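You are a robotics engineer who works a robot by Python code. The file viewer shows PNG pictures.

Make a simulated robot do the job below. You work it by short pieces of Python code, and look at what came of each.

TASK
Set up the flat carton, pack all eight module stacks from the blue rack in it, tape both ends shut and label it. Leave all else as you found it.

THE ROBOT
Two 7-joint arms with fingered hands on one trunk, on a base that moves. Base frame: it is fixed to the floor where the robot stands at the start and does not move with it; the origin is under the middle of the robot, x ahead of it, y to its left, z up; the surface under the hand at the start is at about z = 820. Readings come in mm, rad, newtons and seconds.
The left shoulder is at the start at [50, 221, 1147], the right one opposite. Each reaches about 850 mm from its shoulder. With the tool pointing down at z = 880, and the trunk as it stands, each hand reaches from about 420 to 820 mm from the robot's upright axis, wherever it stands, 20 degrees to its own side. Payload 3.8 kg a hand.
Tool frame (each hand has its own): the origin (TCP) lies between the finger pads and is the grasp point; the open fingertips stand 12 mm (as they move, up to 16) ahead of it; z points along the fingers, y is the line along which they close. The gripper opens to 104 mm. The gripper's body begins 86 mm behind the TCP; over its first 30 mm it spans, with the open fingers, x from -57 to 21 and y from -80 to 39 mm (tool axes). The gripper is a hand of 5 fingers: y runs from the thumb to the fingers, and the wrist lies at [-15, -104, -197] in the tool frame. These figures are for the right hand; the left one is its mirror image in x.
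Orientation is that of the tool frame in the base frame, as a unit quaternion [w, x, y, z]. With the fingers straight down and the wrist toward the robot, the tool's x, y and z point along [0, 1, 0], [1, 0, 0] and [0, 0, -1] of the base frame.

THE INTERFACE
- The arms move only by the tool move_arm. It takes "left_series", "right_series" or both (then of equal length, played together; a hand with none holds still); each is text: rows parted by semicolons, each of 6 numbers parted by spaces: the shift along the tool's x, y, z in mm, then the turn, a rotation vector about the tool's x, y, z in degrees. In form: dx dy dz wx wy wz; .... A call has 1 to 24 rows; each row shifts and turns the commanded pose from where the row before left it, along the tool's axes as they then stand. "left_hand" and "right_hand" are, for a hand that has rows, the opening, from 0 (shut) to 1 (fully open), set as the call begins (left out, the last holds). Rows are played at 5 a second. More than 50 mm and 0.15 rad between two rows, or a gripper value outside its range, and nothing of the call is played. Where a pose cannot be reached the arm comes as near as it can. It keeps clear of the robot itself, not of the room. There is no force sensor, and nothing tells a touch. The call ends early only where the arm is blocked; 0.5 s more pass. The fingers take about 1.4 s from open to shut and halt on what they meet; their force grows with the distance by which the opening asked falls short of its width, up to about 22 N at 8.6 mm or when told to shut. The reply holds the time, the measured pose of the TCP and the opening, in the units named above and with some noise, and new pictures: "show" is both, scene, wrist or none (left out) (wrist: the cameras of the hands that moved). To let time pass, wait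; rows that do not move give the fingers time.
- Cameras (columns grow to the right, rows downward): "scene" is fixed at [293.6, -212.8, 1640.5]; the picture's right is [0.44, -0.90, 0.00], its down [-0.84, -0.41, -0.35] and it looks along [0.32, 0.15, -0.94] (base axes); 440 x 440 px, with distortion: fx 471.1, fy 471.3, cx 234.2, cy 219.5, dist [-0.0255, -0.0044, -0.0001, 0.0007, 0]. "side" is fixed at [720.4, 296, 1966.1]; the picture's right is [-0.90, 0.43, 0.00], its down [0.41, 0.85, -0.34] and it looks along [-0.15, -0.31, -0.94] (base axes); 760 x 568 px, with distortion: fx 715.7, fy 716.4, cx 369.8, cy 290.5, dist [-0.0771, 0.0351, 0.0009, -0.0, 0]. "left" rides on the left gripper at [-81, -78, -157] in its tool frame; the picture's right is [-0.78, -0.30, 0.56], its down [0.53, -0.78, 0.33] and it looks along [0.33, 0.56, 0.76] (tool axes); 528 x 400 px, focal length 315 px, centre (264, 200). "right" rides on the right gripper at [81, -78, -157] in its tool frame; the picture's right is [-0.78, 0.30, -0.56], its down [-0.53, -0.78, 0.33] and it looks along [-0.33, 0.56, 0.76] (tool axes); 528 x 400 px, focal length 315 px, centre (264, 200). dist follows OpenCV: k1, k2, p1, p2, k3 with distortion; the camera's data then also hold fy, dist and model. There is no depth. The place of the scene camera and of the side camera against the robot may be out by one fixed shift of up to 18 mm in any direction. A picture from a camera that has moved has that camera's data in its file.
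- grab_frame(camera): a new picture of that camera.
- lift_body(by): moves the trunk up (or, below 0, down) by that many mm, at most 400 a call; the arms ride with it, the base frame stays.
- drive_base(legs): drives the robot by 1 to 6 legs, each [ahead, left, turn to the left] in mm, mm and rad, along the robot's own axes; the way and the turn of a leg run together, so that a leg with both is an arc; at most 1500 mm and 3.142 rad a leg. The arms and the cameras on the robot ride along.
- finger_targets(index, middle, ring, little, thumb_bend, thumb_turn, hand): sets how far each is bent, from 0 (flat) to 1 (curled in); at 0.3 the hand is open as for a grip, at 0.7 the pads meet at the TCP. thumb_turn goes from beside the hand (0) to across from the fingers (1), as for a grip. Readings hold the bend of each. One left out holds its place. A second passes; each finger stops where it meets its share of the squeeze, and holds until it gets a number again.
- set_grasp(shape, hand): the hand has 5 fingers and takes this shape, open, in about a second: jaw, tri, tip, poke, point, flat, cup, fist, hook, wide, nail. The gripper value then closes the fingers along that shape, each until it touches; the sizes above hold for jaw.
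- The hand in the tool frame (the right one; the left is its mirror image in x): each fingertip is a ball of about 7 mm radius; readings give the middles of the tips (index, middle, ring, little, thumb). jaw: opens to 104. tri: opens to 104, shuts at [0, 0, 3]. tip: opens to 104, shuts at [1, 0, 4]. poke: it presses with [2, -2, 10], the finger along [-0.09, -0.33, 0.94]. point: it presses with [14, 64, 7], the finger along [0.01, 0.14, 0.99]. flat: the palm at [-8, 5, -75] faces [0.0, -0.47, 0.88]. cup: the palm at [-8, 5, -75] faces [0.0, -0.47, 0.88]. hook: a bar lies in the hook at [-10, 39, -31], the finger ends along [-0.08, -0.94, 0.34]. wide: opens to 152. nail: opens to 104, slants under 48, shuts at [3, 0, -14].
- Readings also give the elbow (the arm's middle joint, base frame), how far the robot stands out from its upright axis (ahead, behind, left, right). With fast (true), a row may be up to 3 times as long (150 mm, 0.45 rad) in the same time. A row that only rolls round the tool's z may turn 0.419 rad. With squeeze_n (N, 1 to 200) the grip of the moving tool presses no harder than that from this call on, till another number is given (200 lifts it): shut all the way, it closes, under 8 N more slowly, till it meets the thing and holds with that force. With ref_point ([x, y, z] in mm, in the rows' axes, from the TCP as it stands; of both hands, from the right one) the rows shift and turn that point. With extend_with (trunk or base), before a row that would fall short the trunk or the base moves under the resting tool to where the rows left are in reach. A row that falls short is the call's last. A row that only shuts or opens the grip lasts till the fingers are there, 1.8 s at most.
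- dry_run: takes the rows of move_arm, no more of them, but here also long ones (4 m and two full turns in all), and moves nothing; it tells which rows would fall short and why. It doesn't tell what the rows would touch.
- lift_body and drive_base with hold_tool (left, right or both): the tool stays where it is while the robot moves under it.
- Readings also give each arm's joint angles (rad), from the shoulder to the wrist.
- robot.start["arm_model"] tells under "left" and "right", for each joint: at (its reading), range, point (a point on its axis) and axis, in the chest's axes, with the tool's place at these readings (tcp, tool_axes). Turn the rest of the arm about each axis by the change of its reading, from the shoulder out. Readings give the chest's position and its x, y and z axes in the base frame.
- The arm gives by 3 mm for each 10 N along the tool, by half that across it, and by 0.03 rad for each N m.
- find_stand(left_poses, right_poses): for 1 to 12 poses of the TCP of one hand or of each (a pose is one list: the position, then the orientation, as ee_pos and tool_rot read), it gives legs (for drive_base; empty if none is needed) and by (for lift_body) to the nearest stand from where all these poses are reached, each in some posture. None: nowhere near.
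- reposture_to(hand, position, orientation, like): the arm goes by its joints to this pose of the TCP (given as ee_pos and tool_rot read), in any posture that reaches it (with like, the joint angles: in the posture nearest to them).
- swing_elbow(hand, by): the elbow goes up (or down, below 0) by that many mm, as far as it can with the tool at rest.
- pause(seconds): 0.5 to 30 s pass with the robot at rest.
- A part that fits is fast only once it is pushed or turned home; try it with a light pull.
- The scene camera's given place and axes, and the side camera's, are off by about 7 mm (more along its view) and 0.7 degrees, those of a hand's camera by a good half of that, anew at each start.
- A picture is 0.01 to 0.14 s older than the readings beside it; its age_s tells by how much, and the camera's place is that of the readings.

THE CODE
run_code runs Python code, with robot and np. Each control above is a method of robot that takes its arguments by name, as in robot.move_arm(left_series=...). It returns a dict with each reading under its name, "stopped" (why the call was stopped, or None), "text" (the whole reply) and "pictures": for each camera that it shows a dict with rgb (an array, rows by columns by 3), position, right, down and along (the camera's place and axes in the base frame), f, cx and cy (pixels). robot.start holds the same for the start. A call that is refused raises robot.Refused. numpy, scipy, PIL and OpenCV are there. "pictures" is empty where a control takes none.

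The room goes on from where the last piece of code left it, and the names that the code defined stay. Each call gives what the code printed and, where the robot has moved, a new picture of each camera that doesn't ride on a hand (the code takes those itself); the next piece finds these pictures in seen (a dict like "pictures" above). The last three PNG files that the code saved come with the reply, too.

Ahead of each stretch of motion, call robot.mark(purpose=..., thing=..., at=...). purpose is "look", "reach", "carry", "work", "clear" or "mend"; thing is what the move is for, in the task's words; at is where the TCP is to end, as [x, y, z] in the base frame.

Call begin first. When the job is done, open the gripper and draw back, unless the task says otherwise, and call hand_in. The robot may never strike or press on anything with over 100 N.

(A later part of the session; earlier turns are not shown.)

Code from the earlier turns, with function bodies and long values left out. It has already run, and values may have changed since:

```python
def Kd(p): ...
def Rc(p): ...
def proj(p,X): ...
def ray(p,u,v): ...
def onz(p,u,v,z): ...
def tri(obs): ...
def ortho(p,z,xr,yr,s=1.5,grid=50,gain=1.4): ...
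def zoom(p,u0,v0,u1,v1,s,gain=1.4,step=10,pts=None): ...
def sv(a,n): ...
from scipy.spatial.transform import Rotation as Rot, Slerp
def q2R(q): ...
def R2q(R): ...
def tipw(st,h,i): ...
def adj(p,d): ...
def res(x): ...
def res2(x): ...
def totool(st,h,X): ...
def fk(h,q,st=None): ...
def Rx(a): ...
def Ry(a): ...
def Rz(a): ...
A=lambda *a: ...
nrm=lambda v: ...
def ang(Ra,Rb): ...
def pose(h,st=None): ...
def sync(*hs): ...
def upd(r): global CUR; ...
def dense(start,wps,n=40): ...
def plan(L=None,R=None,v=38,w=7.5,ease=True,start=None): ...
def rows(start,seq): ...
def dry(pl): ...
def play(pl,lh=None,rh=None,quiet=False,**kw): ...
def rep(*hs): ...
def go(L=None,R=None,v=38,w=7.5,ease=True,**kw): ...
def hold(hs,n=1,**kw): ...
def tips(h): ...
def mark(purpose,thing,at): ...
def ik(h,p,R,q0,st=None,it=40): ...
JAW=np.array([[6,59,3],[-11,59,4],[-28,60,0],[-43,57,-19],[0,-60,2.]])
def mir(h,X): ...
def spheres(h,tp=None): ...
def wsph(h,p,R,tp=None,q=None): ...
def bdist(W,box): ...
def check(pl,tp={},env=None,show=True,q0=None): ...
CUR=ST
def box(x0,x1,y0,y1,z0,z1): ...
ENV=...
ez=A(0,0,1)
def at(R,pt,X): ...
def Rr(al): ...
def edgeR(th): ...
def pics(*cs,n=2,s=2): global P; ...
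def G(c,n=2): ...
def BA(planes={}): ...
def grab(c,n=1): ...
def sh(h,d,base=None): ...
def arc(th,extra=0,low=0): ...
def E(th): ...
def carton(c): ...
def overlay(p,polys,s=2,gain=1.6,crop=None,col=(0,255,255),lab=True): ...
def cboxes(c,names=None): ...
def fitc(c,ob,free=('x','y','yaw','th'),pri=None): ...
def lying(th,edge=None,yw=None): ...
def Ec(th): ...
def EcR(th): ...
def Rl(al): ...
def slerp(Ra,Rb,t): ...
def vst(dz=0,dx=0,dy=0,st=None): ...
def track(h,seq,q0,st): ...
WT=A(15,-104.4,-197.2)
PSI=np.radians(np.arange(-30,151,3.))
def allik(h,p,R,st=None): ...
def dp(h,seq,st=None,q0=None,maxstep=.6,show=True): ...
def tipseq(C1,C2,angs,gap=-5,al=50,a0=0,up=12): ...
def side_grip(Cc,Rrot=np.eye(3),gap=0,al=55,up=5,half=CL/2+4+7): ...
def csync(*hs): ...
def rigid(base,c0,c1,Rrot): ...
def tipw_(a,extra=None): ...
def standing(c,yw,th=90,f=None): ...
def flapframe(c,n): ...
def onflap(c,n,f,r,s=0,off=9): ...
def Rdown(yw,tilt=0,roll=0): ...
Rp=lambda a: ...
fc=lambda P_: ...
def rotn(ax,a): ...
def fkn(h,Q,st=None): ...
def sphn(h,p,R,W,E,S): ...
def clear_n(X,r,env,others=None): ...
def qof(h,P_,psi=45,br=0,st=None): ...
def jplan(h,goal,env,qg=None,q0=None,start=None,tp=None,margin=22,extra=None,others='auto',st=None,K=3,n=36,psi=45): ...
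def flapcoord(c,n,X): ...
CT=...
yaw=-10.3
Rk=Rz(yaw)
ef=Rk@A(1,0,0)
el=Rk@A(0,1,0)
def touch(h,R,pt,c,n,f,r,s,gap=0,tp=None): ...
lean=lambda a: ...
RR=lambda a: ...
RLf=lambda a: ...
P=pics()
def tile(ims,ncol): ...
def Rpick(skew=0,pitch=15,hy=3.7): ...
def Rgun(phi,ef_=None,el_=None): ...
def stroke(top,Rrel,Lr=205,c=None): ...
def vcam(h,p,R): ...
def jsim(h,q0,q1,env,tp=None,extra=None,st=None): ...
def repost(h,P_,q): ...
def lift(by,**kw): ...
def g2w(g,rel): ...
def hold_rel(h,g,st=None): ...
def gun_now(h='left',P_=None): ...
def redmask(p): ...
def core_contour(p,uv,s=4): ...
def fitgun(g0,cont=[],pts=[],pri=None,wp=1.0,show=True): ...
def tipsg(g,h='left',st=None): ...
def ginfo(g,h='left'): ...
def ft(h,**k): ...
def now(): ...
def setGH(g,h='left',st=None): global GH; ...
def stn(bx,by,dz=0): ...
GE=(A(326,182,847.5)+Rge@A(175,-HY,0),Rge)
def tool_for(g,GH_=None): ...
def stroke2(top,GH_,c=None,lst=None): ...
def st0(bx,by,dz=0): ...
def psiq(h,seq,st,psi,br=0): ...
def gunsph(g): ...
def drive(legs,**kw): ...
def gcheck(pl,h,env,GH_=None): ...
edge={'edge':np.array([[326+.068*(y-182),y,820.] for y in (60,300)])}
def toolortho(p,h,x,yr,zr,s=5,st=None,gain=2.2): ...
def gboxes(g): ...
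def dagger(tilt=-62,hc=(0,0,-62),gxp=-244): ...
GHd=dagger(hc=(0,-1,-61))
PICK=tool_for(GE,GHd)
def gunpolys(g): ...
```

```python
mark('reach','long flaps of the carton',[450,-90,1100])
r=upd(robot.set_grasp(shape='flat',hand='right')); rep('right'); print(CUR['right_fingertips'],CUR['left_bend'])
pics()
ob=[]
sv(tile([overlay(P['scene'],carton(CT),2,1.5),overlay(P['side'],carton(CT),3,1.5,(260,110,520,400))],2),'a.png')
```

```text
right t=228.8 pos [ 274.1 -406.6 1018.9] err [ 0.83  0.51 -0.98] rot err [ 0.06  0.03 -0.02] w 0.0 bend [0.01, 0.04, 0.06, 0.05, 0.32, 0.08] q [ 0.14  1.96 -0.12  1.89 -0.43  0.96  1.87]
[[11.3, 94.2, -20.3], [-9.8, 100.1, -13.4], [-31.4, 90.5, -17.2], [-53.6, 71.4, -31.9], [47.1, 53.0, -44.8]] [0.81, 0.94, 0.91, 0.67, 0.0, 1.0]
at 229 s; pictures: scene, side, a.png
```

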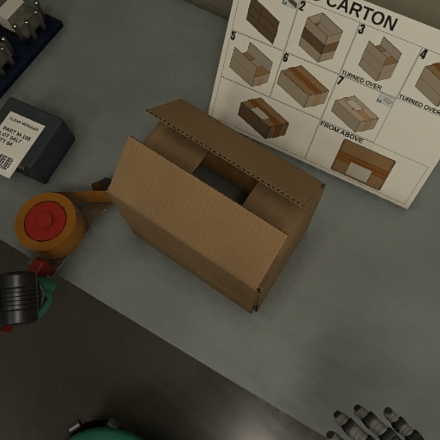

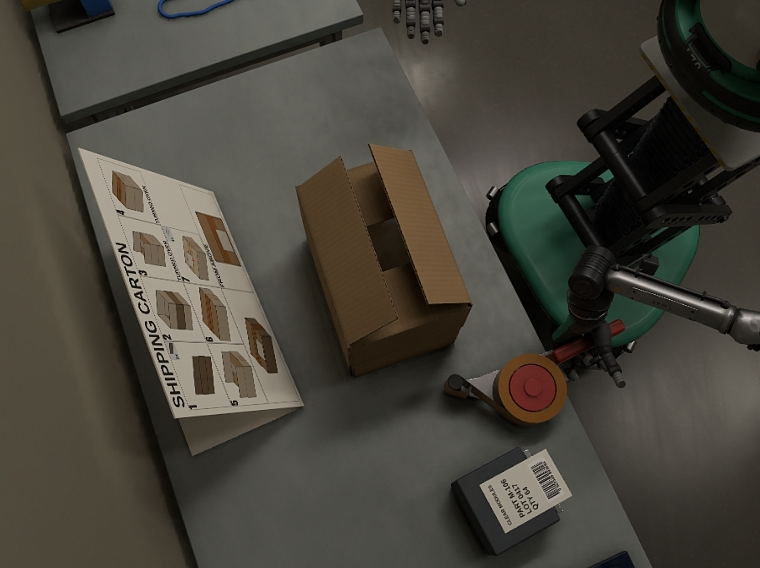

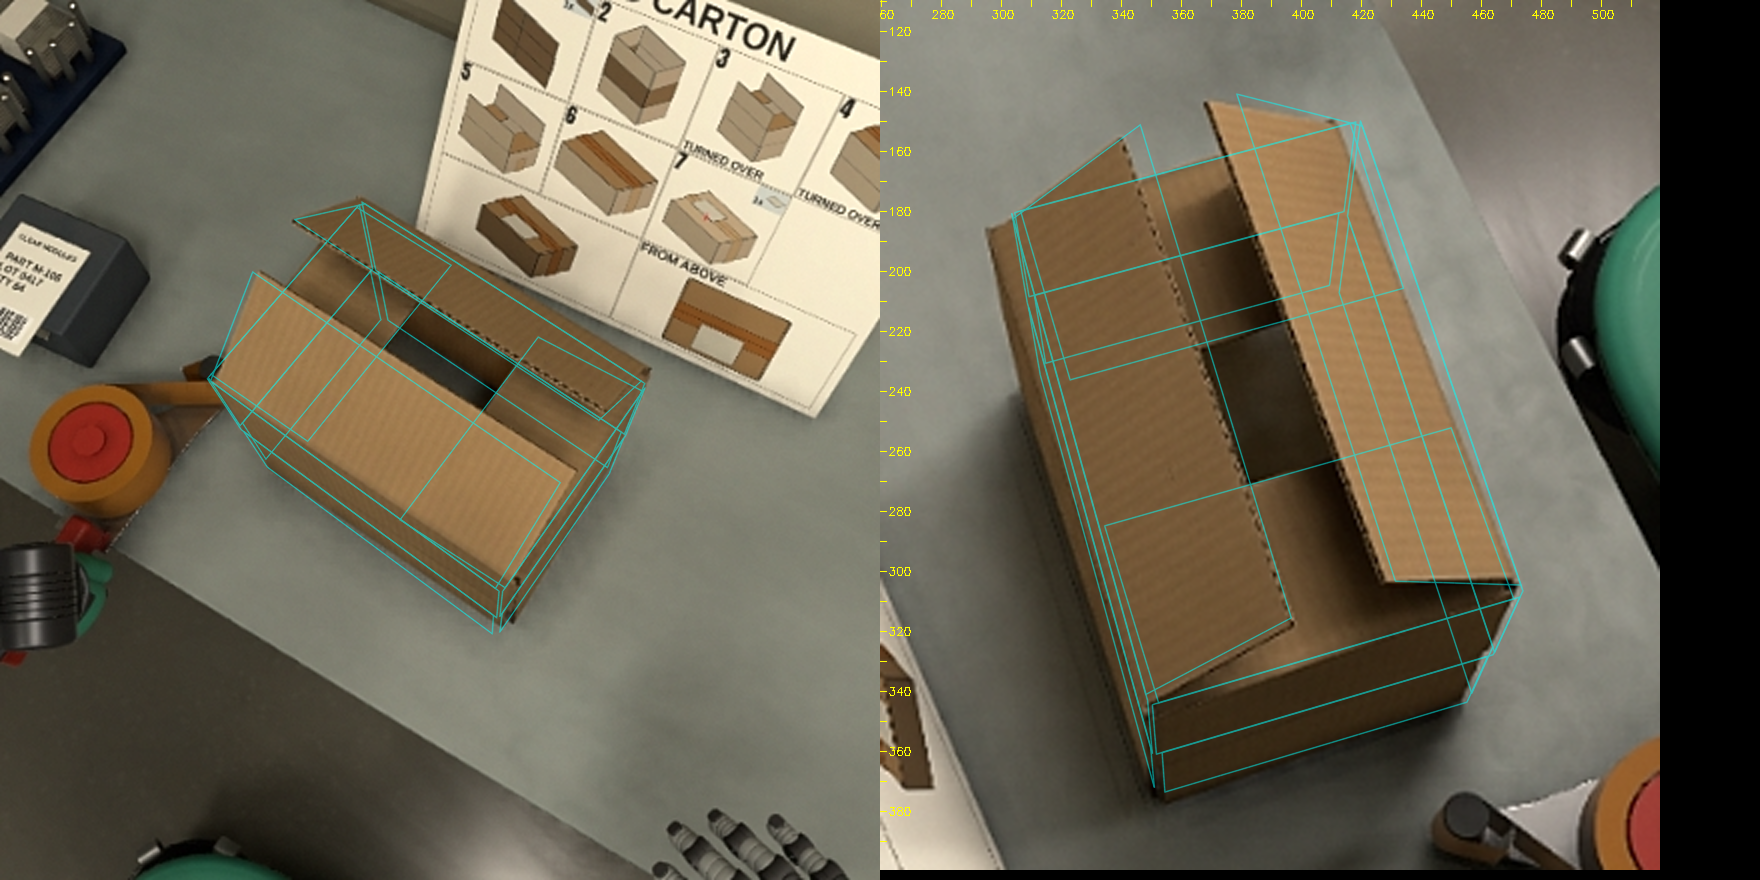

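```python
sc,sd=P['scene'],P['side']
S2=lambda x,y:(x/2-.5,y/2-.5); S3=lambda x,y:((x-880)/3-.5+260,y/3-.5+110)
ob=[(sc,'Bp',2,*S2(259,270)),(sc,'Bp',3,*S2(577,470)),(sc,'Cp',3,*S2(293,220)),(sc,'Cp',2,*S2(608,405)),(sc,'Bm',3,*S2(506,620)),(sc,'Bp',1,*S2(213,377)),
    (sd,'Bp',3,*S3(1206,102)),(sd,'Bp',2,*S3(1385,582)),(sd,'Cp',2,*S3(1121,138)),(sd,'Cp',3,*S3(1293,626)),(sd,'Cm',3,*S3(1163,801))]
CT=fitc(CT,ob,('x','y','yaw','th','Bp','Cp'))
def setframe():
    global yaw,el,ef,Rk
    el=flapframe(CT,'Bp')[1]; ef=np.cross(el,ez); yaw=np.degrees(np.arctan2(ef[1],ef[0])); Rk=Rz(yaw); print('yaw',round(yaw,1),CT['t'],CT['f'],round(CT['th'],1))
setframe()
tpF=np.array(CUR['right_fingertips']); tpF[4]=[42,45,-48]
TOP=1016.5
def CX(u,s,z,top=None): return A(CT['t'][0],CT['t'][1],TOP if top is None else top)+ef*u+el*s+ez*z
for yw in (20,35,45):
  for tl in (15,20):
    R=Rdown(yaw+yw,tl); H=at(R,tpF[1],CX(12,20,7)); T=(tpF@R.T+H[0]-CX(0,0,0))@Rk
    print(yw,tl,T.round().tolist(),'wrist',(H[0]+R@mir('left',WT)).round(),qof('right',H,30,0))
```

```text
fit rms 1.26 t [525.75 -54.42 961.5 ] th 91.9 {'x': 7.7, 'y': -0.5, 'yaw': 2.6, 'th': 0.6, 'Bp': 1.8, 'Cp': 1.9}
yaw -7.7 [525.75 -54.42 961.5 ] {'Ap': 90, 'Dp': 100, 'Bp': np.float64(49.752538037964975), 'Cp': np.float64(49.89331530925637)} 91.9
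20 15 [[-2.0, 37.0, 12.0], [12.0, 20.0, 7.0], [10.0, -4.0, 8.0], [-4.0, -32.0, 17.0], [-64.0, 47.0, 26.0]] wrist [ 302.  -94. 1148.] (array([ 0.92, -0.08, -0.6 ,  1.61,  0.01, -1.46,  0.45]), np.float64(0.3186063992435915))
20 20 [[-3.0, 37.0, 11.0], [12.0, 20.0, 7.0], [10.0, -4.0, 7.0], [-4.0, -33.0, 15.0], [-65.0, 47.0, 21.0]] wrist [ 292.  -96. 1126.] (array([ 0.83, -0.09, -0.59,  1.65, -0.08, -1.36,  0.44]), np.float64(0.31288387784860144))
35 15 [[-6.0, 33.0, 12.0], [12.0, 20.0, 7.0], [16.0, -4.0, 8.0], [10.0, -35.0, 17.0], [-69.0, 27.0, 26.0]] wrist [ 325. -153. 1148.] (array([ 0.91,  0.02, -0.51,  1.63,  0.31, -1.38,  0.17]), np.float64(0.4212830789373421))
35 20 [[-7.0, 33.0, 11.0], [12.0, 20.0, 7.0], [16.0, -4.0, 7.0], [10.0, -35.0, 15.0], [-70.0, 26.0, 21.0]] wrist [ 316. -158. 1126.] (array([ 0.85,  0.05, -0.52,  1.68,  0.28, -1.26,  0.18]), np.float64(0.45041914449885573))
45 15 [[-8.0, 30.0, 12.0], [12.0, 20.0, 7.0], [20.0, -3.0, 8.0], [20.0, -34.0, 17.0], [-69.0, 13.0, 26.0]] wrist [ 349. -189. 1148.] (array([ 0.95,  0.09, -0.47,  1.58,  0.54, -1.33, -0.03]), np.float64(0.493747968631362))
45 20 [[-9.0, 29.0, 11.0], [12.0, 20.0, 7.0], [20.0, -3.0, 7.0], [19.0, -35.0, 15.0], [-70.0, 12.0, 21.0]] wrist [ 341. -195. 1126.] (array([ 0.88,  0.12, -0.48,  1.62,  0.54, -1.21, -0.03]), np.float64(0.5229037399228642))
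at 229 s; pictures: none, as the robot has not moved
```

```python
tpW=np.array(CUR['left_fingertips'])
def armsph(h,P_,psi,tp,st=None):
    Q,M,El=allik(h,*P_,st); i=np.abs(PSI-np.radians(psi)).argmin(); S,N=spheres(h,tp); W=S.copy(); W[:,:3]=S[:,:3]@P_[1].T+P_[0]
    w=P_[0]+P_[1]@(WT if h=='left' else WT*A(-1,1,1))
    return np.vstack([W]+[[*(w*(1-t)+El[i]*t),28+22*t*t] for t in np.linspace(.15,1,8)]),N+['forearm']*8
def sdist(a,b):
    D=np.linalg.norm(a[:,None,:3]-b[None,:,:3],axis=2)-a[:,None,3]-b[None,:,3]; i,j=np.unravel_index(D.argmin(),D.shape); return D[i,j],i,j
def gpose(s,z,phi,u=0,top=None): return (CX(u,s,z,top),Rgun(phi))
starts=[gpose(-147,-50,100),gpose(-145,0,97),gpose(-125,12,92),gpose(-85,12,90)]
Ls=[[armsph('left',tool_for(g,GHd),ps,tpW) for g in starts] for ps in (35,70)]
for yw in (-20,-5,15,30,45,60,70):
  row=[]
  for s in (0,30,60,90):
    R=Rdown(yaw+yw,24); H=at(R,tpF[1],CX(10,s,7)); Wr,Nr=armsph('right',H,25,tpF)
    d=[min(sdist(Wr,W)[0] for W,N in L_) for L_ in Ls]; dg=min(sdist(Wr,gunsph(g))[0] for g in starts)
    row.append('%4.0f %4.0f g%3.0f m%.2f'%(d[0],d[1],dg,qof('right',H,25,0)[1]))
  print(yw,' | '.join(row))
```

```text
-20  -45  -22 g 40 m0.20 |  -62  -29 g 69 m0.05 |  -60  -46 g 98 m-0.15 |  -44  -51 g127 m-0.42
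-5  -37  -40 g 27 m0.31 |  -39  -23 g 56 m0.30 |  -49  -22 g 85 m0.24 |  -49  -30 g115 m0.11
15  -53  -32 g 13 m0.30 |  -47  -41 g 42 m0.32 |  -29  -41 g 71 m0.30 |  -33  -32 g101 m0.30
30  -21   -1 g  1 m0.40 |  -32  -16 g 28 m0.33 |  -39  -26 g 54 m0.30 |  -28  -28 g 81 m0.32
45   -1   -1 g-12 m0.52 |  -10  -10 g  8 m0.45 |  -10  -10 g 30 m0.38 |  -14   -6 g 51 m0.31
60   18   18 g-31 m0.58 |    4    4 g-17 m0.52 |   -2   -2 g -4 m0.45 |   -5   -5 g 11 m0.39
70   24   24 g-34 m0.60 |    3    3 g-36 m0.53 |  -10  -10 g-27 m0.47 |  -10  -10 g-17 m0.40
at 229 s; pictures: none, as the robot has not moved
```

```python
tpH=JAW.astype(float).copy(); tpH[4]=[45,50,-46]
CTc={**CT,'f':{'Ap':90,'Dp':90,'Bp':90,'Cp':90}}
BOXC=lambda top=None:(CX(0,0,-98,top),Rk,A(91.5,131.5,98))
for tl in (42,48,54):
 for yw in (20,35):
  row=[]
  for s in (0,25,50):
    R=Rdown(yaw+yw,tl); H=at(R,tpH[1],CX(4,s,7)); Wr,Nr=armsph('right',H,20,tpH)
    d=[min(sdist(Wr,W)[0] for W,N in L_) for L_ in Ls]; dg=min(sdist(Wr,gunsph(g))[0] for g in starts)
    db=bdist(Wr,BOXC()); m=np.array([n not in('tip','finger') for n in Nr]); i=np.where(m)[0][db[m].argmin()]
    row.append('%4.0f %4.0f g%3.0f box %3.0f %s m%.2f'%(d[0],d[1],dg,db[i],Nr[i],qof('right',H,25,0)[1]))
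  print(tl,yw,' | '.join(row)); print('     ',((tpH@R.T+H[0]-CX(0,s,0))@Rk).round().tolist(),qof('right',H,25,0)[0].round(2))
```

```text
42 20  -10   16 g 22 box  11 thumb m0.34 |  -17    7 g 44 box  11 thumb m0.32 |  -16    0 g 66 box  11 thumb m0.32
      [[-2.0, 16.0, 8.0], [4.0, 0.0, 7.0], [8.0, -17.0, 11.0], [-1.0, -36.0, 23.0], [-53.0, 39.0, 38.0]] [ 0.77 -0.08 -0.7   1.56 -0.41 -0.92  0.69]
42 35   25   41 g  7 box   4 thumb m0.46 |   14   33 g 25 box   4 thumb m0.40 |    5   25 g 44 box   4 thumb m0.35
      [[-6.0, 14.0, 8.0], [4.0, -0.0, 7.0], [12.0, -15.0, 11.0], [9.0, -36.0, 23.0], [-61.0, 23.0, 38.0]] [ 0.71 -0.05 -0.52  1.61  0.07 -0.75  0.18]
48 20   10   41 g 21 box   2 thumb m0.36 |    5   31 g 43 box   2 thumb m0.30 |    2   25 g 65 box   2 thumb m0.31
      [[-3.0, 16.0, 8.0], [4.0, 0.0, 7.0], [8.0, -17.0, 10.0], [-2.0, -36.0, 21.0], [-56.0, 38.0, 34.0]] [ 0.71 -0.09 -0.69  1.55 -0.56 -0.78  0.77]
48 35   45   65 g  8 box  -3 thumb m0.47 |   35   59 g 25 box  -3 thumb m0.42 |   28   49 g 44 box  -3 thumb m0.37
      [[-6.0, 13.0, 8.0], [4.0, 0.0, 7.0], [12.0, -15.0, 10.0], [7.0, -37.0, 21.0], [-63.0, 21.0, 34.0]] [ 0.67 -0.03 -0.54  1.59  0.01 -0.59  0.22]
54 20   34   65 g 20 box  -6 thumb m0.37 |   26   56 g 42 box  -6 thumb m0.32 |   23   49 g 64 box  -6 thumb m0.32
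      [[-3.0, 16.0, 8.0], [4.0, 0.0, 7.0], [7.0, -17.0, 10.0], [-4.0, -37.0, 19.0], [-58.0, 37.0, 29.0]] [ 0.68 -0.08 -0.71  1.51 -0.75 -0.66  0.93]
54 35   61   86 g  5 box -10 thumb m0.48 |   59   81 g 23 box -10 thumb m0.43 |   50   74 g 41 box -10 thumb m0.38
      [[-6.0, 13.0, 8.0], [4.0, 0.0, 7.0], [12.0, -15.0, 10.0], [6.0, -38.0, 19.0], [-66.0, 20.0, 29.0]] [ 0.63 -0.02 -0.55  1.56 -0.07 -0.42  0.3 ]
at 229 s; pictures: none, as the robot has not moved
```

```python
r=ft('right',index=.3,middle=.3,ring=.3,little=.3)
tpH=np.array(CUR['right_fingertips'])
RH=Rdown(yaw+35,42); SH_=15
def Hpose(u,z,s=SH_,R=None,top=None): return at(RH if R is None else R,tpH[1],CX(u,s,z,top))
HOV=Hpose(28,90)
qH,m=qof('right',HOV,25,0); print(qH,m)
envc={**ENV,**cboxes(CT,['Bp','Cp','A','B','C','D'])}; envc.pop('gun')
jsim('right',np.array(CUR['right_joint angles']),qH,envc,tpH)
for f in (50,60,70,80,90):
    P_=touch('right',RH,tpH[2],CT,'Cp',f,76,0,0,tpH); T=(tpH@P_[1].T+P_[0]-CX(0,0,0))@Rk
    W,N=wsph('right',*P_,tpH); fb=[fb for fb in range(50,91) if bdist(W,cboxes({**CT,'f':{'Bp':fb}},['Bp'])['Bp']).min()>0]
    print(f,T[:3].round().tolist(),'near flap at',fb[0] if fb else None)
```

```text
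None []
right t=230.1 pos [ 274.1 -406.7 1018.8] err [ 0.83  0.41 -1.08] rot err [ 0.06  0.03 -0.02] w 45.3 bend [0.29, 0.23, 0.28, 0.35, 0.34, 0.16] q [ 0.14  1.96 -0.12  1.89 -0.43  0.96  1.87]
[[5.0, 60.0, 2.0], [-11.0, 70.0, 3.0], [-28.0, 62.0, 0.0], [-47.0, 52.0, -17.0], [40.0, 56.0, -47.0]]
[ 0.85 -0.01 -0.43  1.66  0.22 -0.92  0.11] 0.389502331188236
path [[273.0, -406.0, 1019.0], [361.0, -394.0, 1050.0], [435.0, -401.0, 1076.0], [493.0, -393.0, 1074.0], [535.0, -336.0, 1052.0], [545.0, -216.0, 1040.0], [502.0, -58.0, 1062.0]]
clear [195. 177. 181. 185. 190. 192. 178. 155. 120.  71.  25.  14.  25.]
50 [[28.0, 30.0, 60.0], [45.0, 21.0, 66.0], [48.0, 3.0, 63.0]] near flap at 50
60 [[16.0, 30.0, 49.0], [32.0, 21.0, 55.0], [36.0, 3.0, 52.0]] near flap at 50
70 [[6.0, 30.0, 35.0], [22.0, 21.0, 41.0], [26.0, 3.0, 38.0]] near flap at 66
80 [[-1.0, 30.0, 19.0], [15.0, 21.0, 24.0], [18.0, 3.0, 22.0]] near flap at 81
90 [[-5.0, 30.0, 2.0], [12.0, 21.0, 7.0], [15.0, 3.0, 5.0]] near flap at None
at 230 s; pictures: scene, side
```

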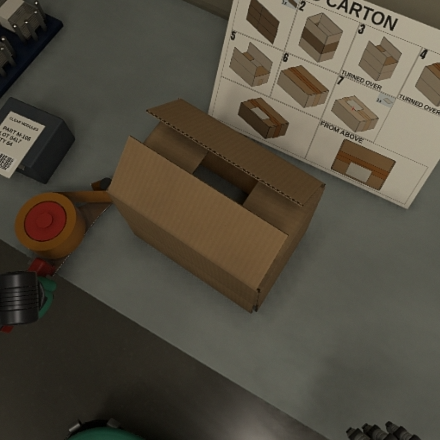

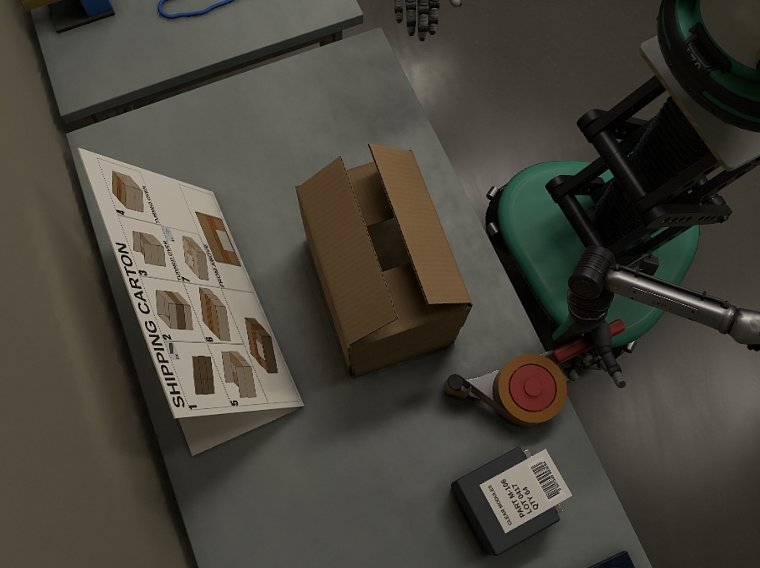

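```python
tpH=JAW.astype(float).copy(); tpH[4]=[40,56,-47]
HOV=Hpose(36,118); qH,m=qof('right',HOV,25,0); jsim('right',np.array(CUR['right_joint angles']),qH,envc,tpH)
mark('reach','long flaps of the carton',HOV[0])
r=repost('right',HOV,qH); print(CUR['right_fingertips'],CUR['right_elbow'])
pics()
sv(overlay(P['right'],carton(CT),3,1.5),'right.png')
```

```text
path [[273.0, -406.0, 1019.0], [367.0, -400.0, 1062.0], [444.0, -414.0, 1097.0], [505.0, -412.0, 1099.0], [551.0, -353.0, 1080.0], [564.0, -225.0, 1072.0], [517.0, -56.0, 1098.0]]
clear [199. 186. 189. 195. 208. 213. 203. 173. 129.  90.  52.  32.  56.]
right t=234.0 pos [ 516.6  -55.1 1097.8] err [-0.42  0.63  0.03] rot err [0.08 0.22 0.17] w 45.6 bend [0.3, 0.3, 0.3, 0.33, 0.34, 0.19] q [ 1.65  0.5  -1.42  1.59  0.43 -0.68  1.11]
[[5.8, 58.9, 2.4], [-11.0, 60.3, 3.4], [-28.7, 58.2, 0.3], [-46.1, 52.8, -17.0], [39.9, 57.2, -46.7]] [156.0, -440.3, 1135.9]
at 234 s; pictures: scene, side, right.png
```

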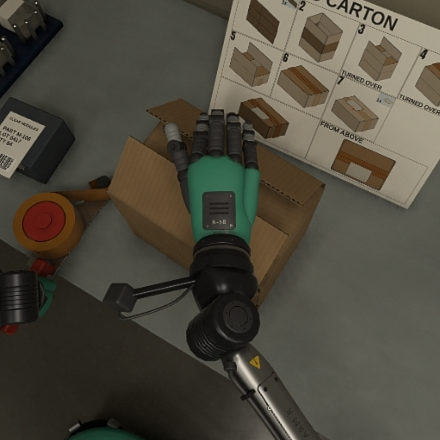

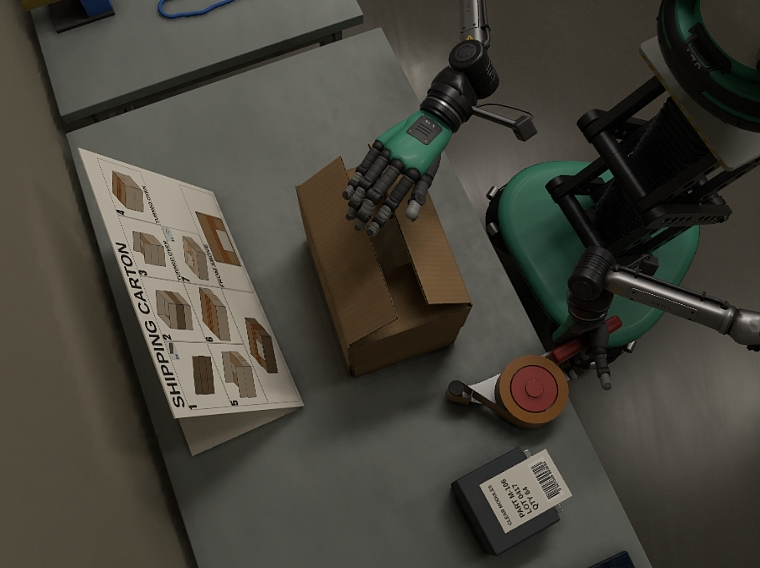

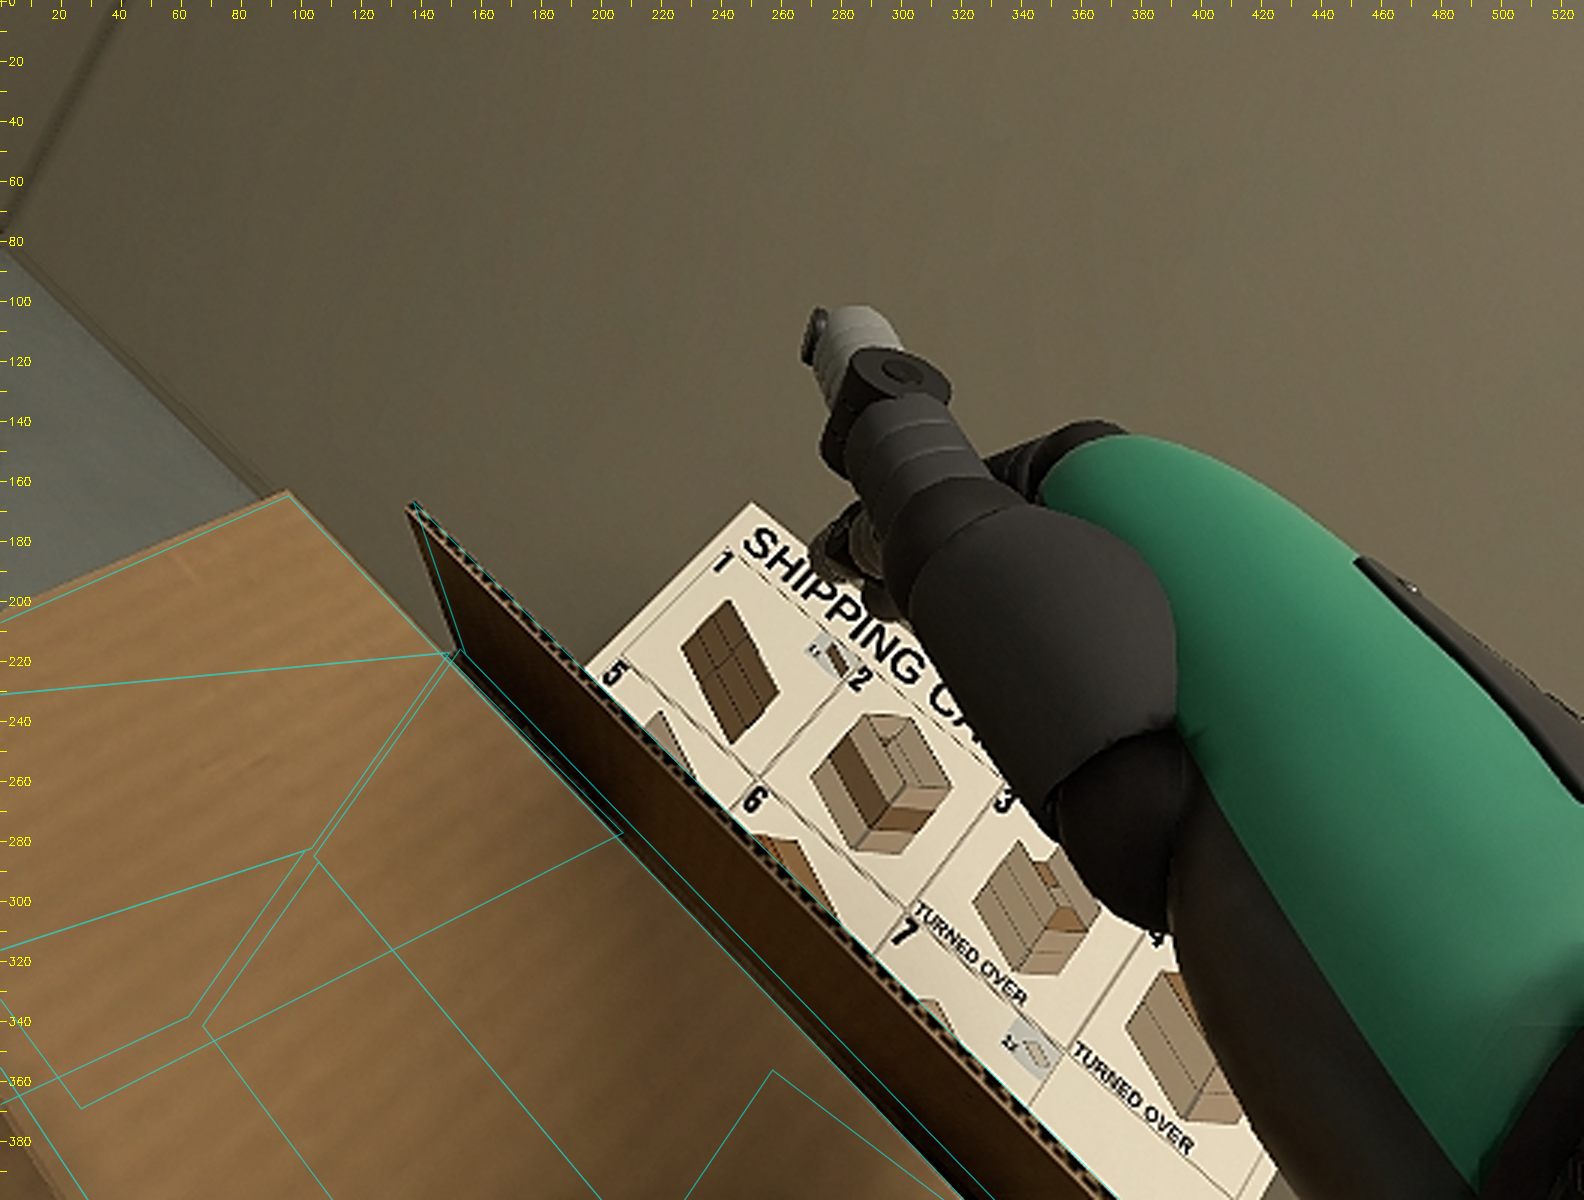

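```python
rep('left'); print(np.array(CUR['left_fingertips']).round().tolist())
tpH=np.array(CUR['right_fingertips'])
def press(P_,F,pt,h='right'):
    """commanded pose so that the actual pose is P_ when the world force F acts on the hand at world point pt"""
    p,R=P_; w=p+R@(WT if h=='left' else WT*A(-1,1,1)); M=np.cross((pt-w)/1000,F); Rr_=Rot.from_rotvec(-.03*M).as_matrix()
    return (w+Rr_@(p-w)-.15*np.array(F,float),Rr_@R)
HOLD=Hpose(5,5); wps=[Hpose(40,72),Hpose(28,55),Hpose(18,40),Hpose(11,24),press(HOLD,A(0,0,7),CX(0,SH_,0))]
print(wps[-1][0]-HOLD[0])
mark('work','long flaps of the carton',HOLD[0])
r=go(R=wps,v=[22,14,12,12,10])
print(((tips('right')-CX(0,0,0))@Rk).round().tolist())
pics()
sv(tile([overlay(P['scene'],carton(CTc),3,1.5,(70,70,370,340)),overlay(P['side'],carton(CTc),3,1.5,(260,110,520,400))],2),'a.png')
```

```text
left t=234.0 pos [260.3 240.8 814.4] err [-0.58  0.93 -1.58] rot err [-0.08  0.36  0.07] w 55.0 bend [0.9, 0.98, 0.96, 0.65, 0.0, 1.0] q [ 1.45  1.01 -1.69  1.91  1.04 -1.64 -0.67]
[[-4.0, -17.0, -38.0], [9.0, -12.0, -54.0], [23.0, -17.0, -56.0], [42.0, 14.0, -10.0], [28.0, -74.0, -14.0]]
[ -3.82  -2.11 -12.07]
right t=236.7 pos [481.5 -56.3 978.3] err [-0.51 -2.13  6.69] rot err [ 0.43 -0.9  -0.21] w 44.5 bend [0.26, 0.28, 0.29, 0.32, 0.34, 0.19] q [ 1.4   0.54 -1.44  1.7   0.09 -0.7   1.29]
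[[-6.0, 24.0, 3.0], [4.0, 12.0, 2.0], [10.0, -5.0, 2.0], [8.0, -29.0, 11.0], [-55.0, 33.0, 34.0]]
at 237 s; pictures: scene, side, a.png
```

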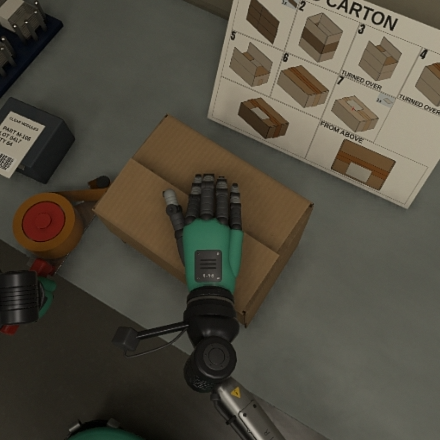

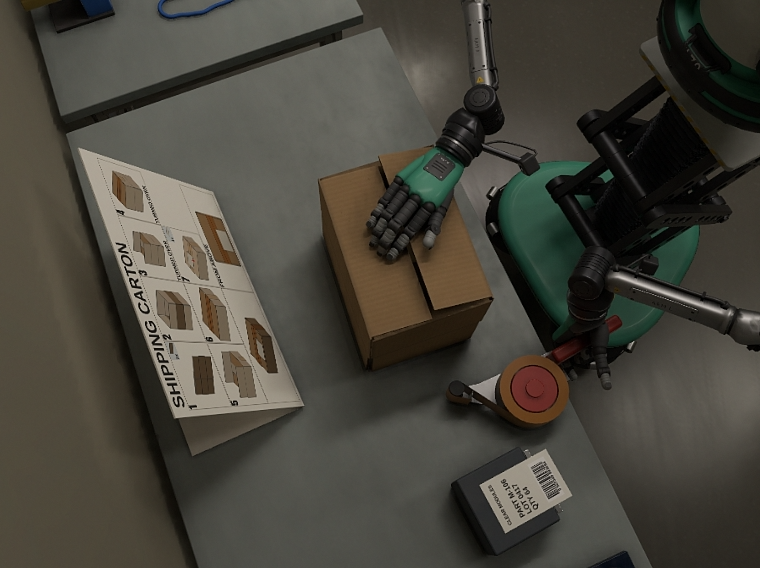

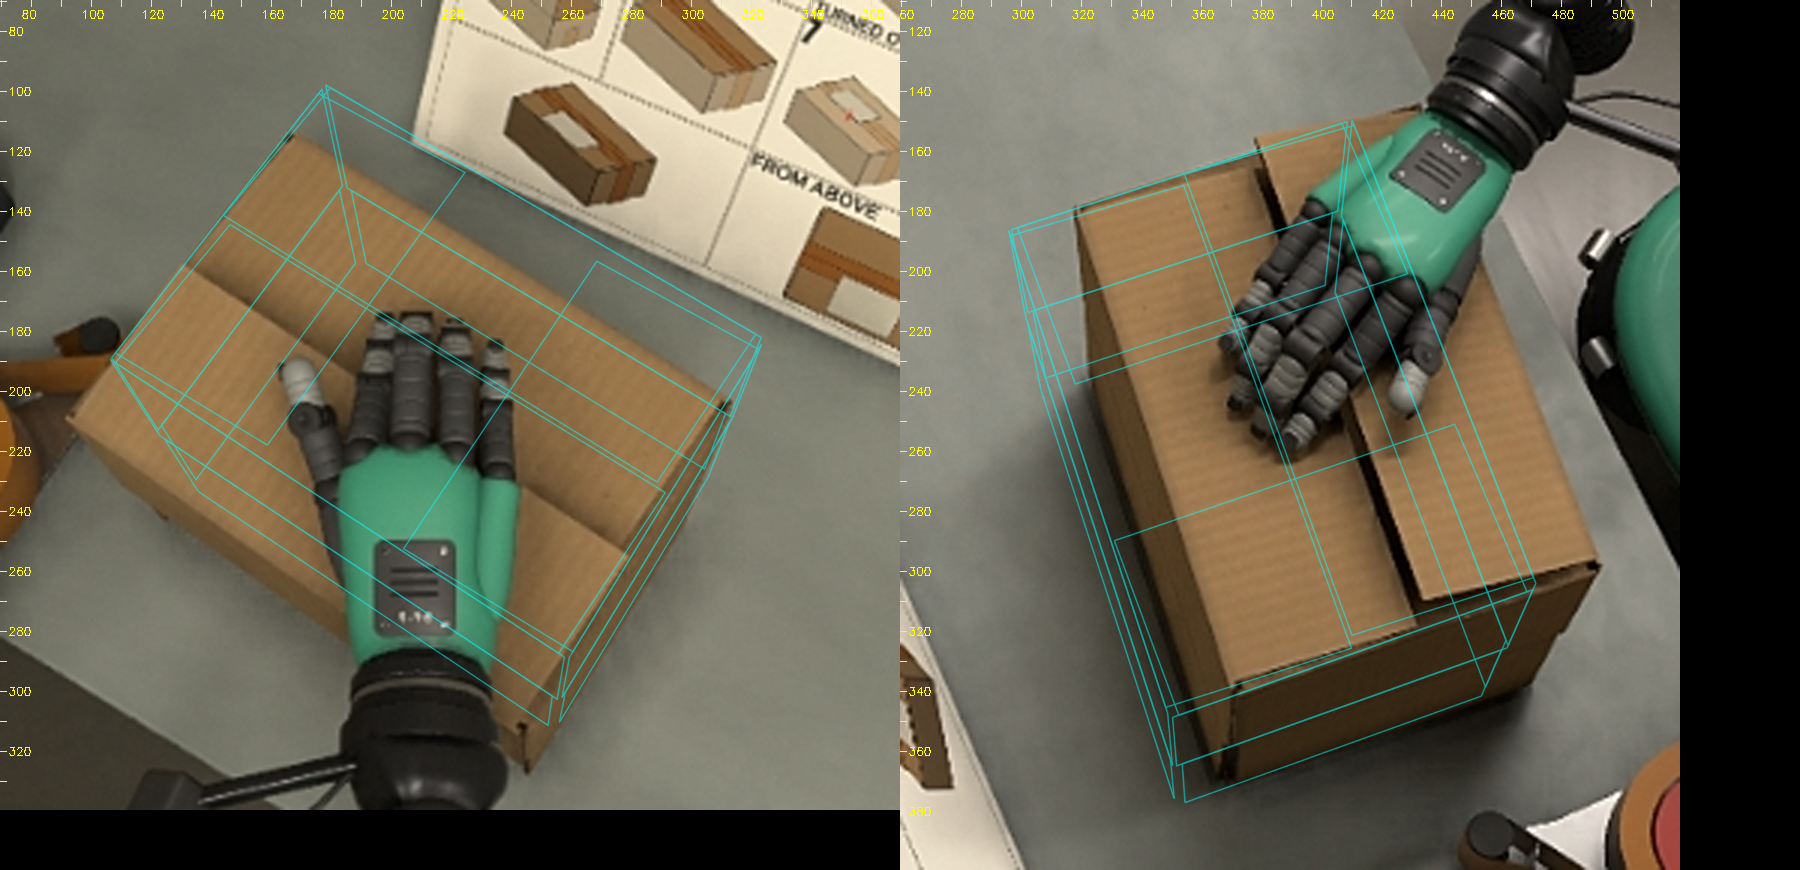

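```python
sc,sd=P['scene'],P['side']
Sa=lambda x,y:(x/3-.5+70,y/3-.5+70); Sb=lambda x,y:((x-900)/3-.5+260,y/3-.5+110)
C0={**CTc,'t':CT['t']-ef*28,'f':{'Ap':90,'Dp':90,'Bp':82,'Cp':90}}
ob=[(sc,'C',3,*Sa(293,135)),(sc,'C',2,*Sa(731,402)),(sc,'B',2,*Sa(68,416)),(sc,'B',3,*Sa(525,725)),(sc,'Bm',3,*Sa(527,772)),(sc,'Bp',2,*Sa(182,265)),(sc,'Bp',3,*Sa(629,555)),
 (sd,'C',2,*Sb(1075,208)),(sd,'C',3,*Sb(1233,686)),(sd,'B',2,*Sb(1599,565)),(sd,'Cm',3,*Sb(1218,778)),(sd,'Bm',2,*Sb(1530,690)),(sd,'Cp',3,*Sb(1416,623)),(sd,'Bp',2,*Sb(1422,602)),(sd,'Bp',3,*Sb(1255,138)),(sd,'Cp',2,*Sb(1256,172))]
C1_=fitc(C0,ob,('x','y','z','yaw','th','Bp','Cp','Bm','Cm'))
m=carton(C1_)
for p,n,i,u,v in ob: print(p['cam'],n,i,(proj(p,m[n][i])[0]-(u,v)).round(1))
sv(tile([overlay(P['scene'],m,3,1.5,(70,70,370,340)),overlay(P['side'],m,3,1.5,(260,110,520,400)),overlay(P['right'],m,2,1.5)],3),'a.png')
```

```text
fit rms 1.32 t [491.35 -51.96 957.71] th 91.6 {'x': -6.7, 'y': -1.3, 'z': -3.8, 'yaw': -0.6, 'th': -0.3, 'Bp': -2.4, 'Cp': 2.7, 'Bm': 4.3, 'Cm': -4.1}
scene C 3 [0.2 0.9]
scene C 2 [-1.  -0.2]
scene B 2 [0.5 0.1]
scene B 3 [-1.6  0.6]
scene Bm 3 [-2.2 -0.8]
scene Bp 2 [0.6 0.3]
scene Bp 3 [-0.7 -1.2]
side C 2 [ 0.3 -0.2]
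side C 3 [0.1 0. ]
side B 2 [-0.  -0.6]
side Cm 3 [0.  0.1]
side Bm 2 [-0.6 -5.8]
side Cp 3 [-0.5  1.2]
side Bp 2 [ 0.3 -0.3]
side Bp 3 [-0.3  0. ]
side Cp 2 [-2.3 -1.1]
at 237 s; pictures: none, as the robot has not moved
```

```python
sd=G('side',6); sc=G('scene',6)
sv(tile([zoom(sd,345,280,505,385,7,2.6),zoom(sc,215,180,325,335,5,2.4)],2),'a.png')
sv(overlay(P['right'],m,2,1.5),'b.png')
```

```text
at 237 s; pictures: b.png
```

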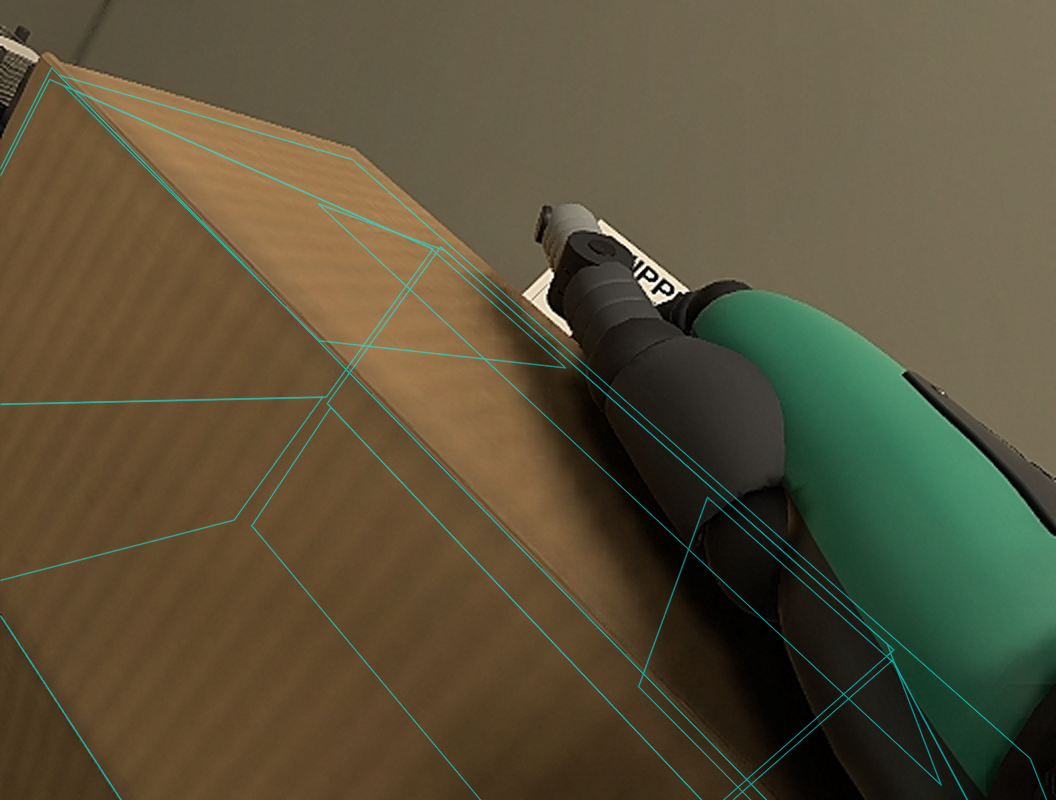

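View /workdir/runs/start0/a.png

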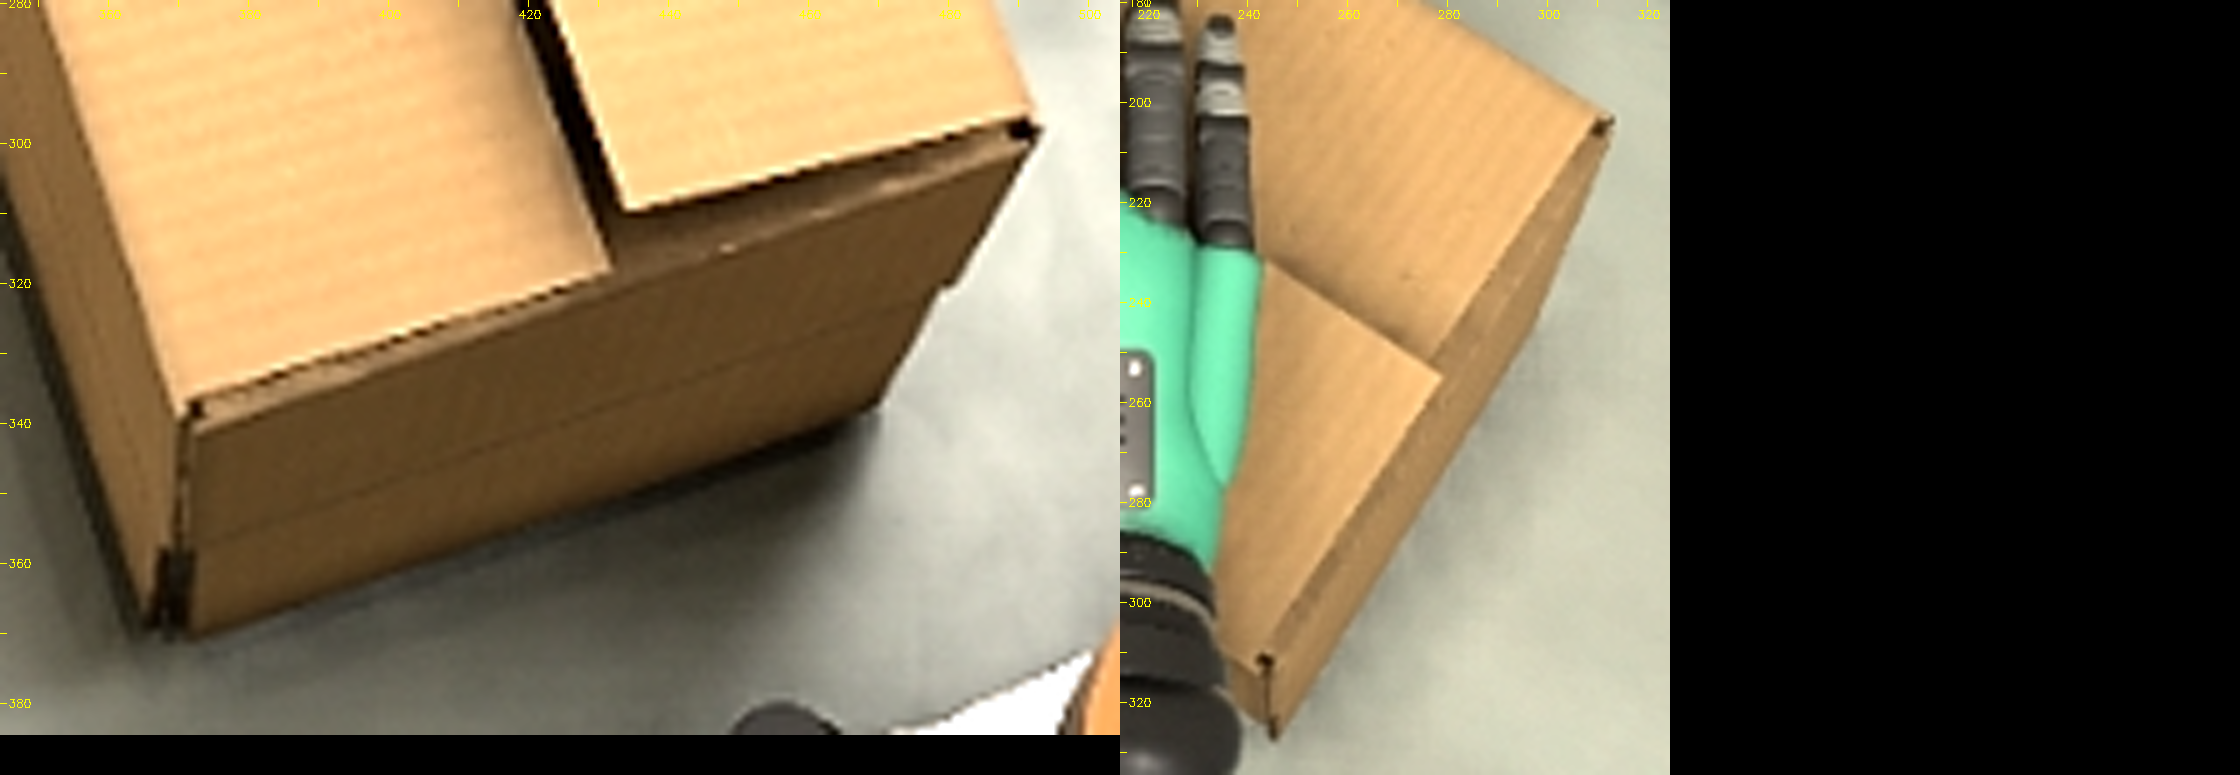

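```python
CT={**C1_,'t':A(491.3,-52,961.0),'f':{'Ap':95,'Dp':100,'Bp':90,'Cp':92,'Bm':4,'Cm':-4}}; setframe()
r=ft('right',thumb_turn=0.38)
print(((tips('right')-CX(0,0,0))@Rk).round().tolist())
pics(); m=carton(CT)
sv(tile([overlay(P['side'],m,3,1.5,(280,110,520,400)),overlay(P['right'],m,2,1.5)],2),'a.png')
```

```text
yaw -8.3 [491.3 -52.  961. ] {'Ap': 95, 'Dp': 100, 'Bp': 90, 'Cp': 92, 'Bm': 4, 'Cm': -4} 91.6
None []
right t=237.8 pos [481.2 -54.5 979.3] err [-0.81 -0.33  7.69] rot err [ 0.46 -1.34 -0.23] w 34.3 bend [0.28, 0.29, 0.29, 0.31, 0.33, 0.31] q [ 1.4   0.54 -1.44  1.7   0.09 -0.7   1.29]
[[5.0, 61.0, 2.0], [-11.0, 61.0, 4.0], [-29.0, 61.0, -2.0], [-47.0, 57.0, -19.0], [36.0, 51.0, -36.0]]
[[27.0, 28.0, 1.0], [37.0, 15.0, -1.0], [44.0, -1.0, 4.0], [43.0, -24.0, 14.0], [-18.0, 34.0, 23.0]]
at 238 s; pictures: scene, side
```

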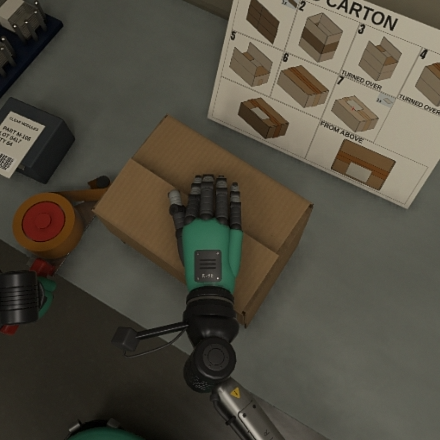

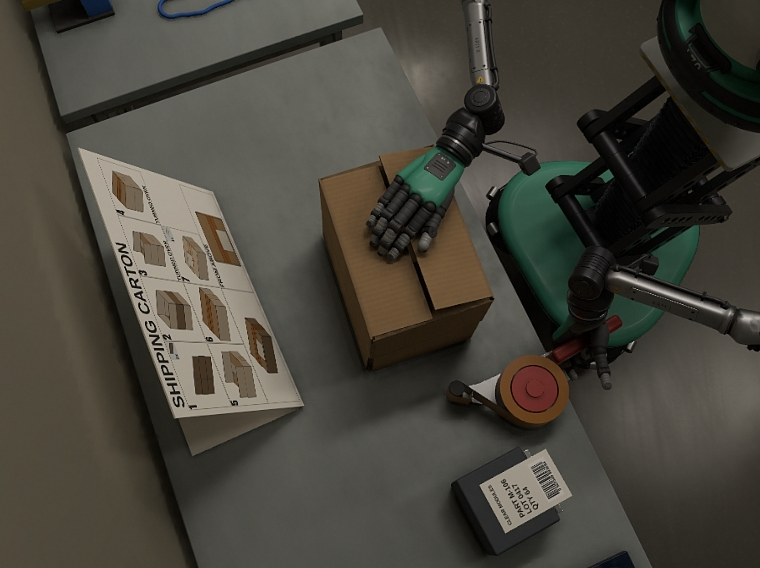

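```python
r=ft('right',thumb_turn=0.56)
r=now(); rep('right')
print(((tips('right')-CX(0,0,0))@Rk).round().tolist())
pics(); m=carton(CT)
sv(tile([overlay(P['side'],m,3,1.5,(280,110,520,400)),overlay(P['right'],m,2,1.5)],2),'a.png')
```

```text
None []
right t=239.1 pos [481.2 -54.5 979.3] err [-0.81 -0.33  7.69] rot err [ 0.46 -1.34 -0.23] w 30.9 bend [0.28, 0.29, 0.29, 0.34, 0.32, 0.41] q [ 1.4   0.54 -1.44  1.7   0.08 -0.7   1.29]
[[5.0, 61.0, 2.0], [-11.0, 61.0, 4.0], [-28.0, 60.0, 0.0], [-47.0, 54.0, -18.0], [32.0, 50.0, -33.0]]
right t=239.6 pos [481.1 -54.4 979.4] err [-0.91 -0.23  7.79] rot err [ 0.46 -1.34 -0.23] w 28.5 bend [0.28, 0.29, 0.3, 0.35, 0.33, 0.52] q [ 1.4   0.54 -1.44  1.7   0.08 -0.7   1.29]
[[27.0, 28.0, 1.0], [37.0, 15.0, -0.0], [44.0, -0.0, 2.0], [41.0, -25.0, 11.0], [-13.0, 31.0, 20.0]]
at 240 s; pictures: scene, side
```

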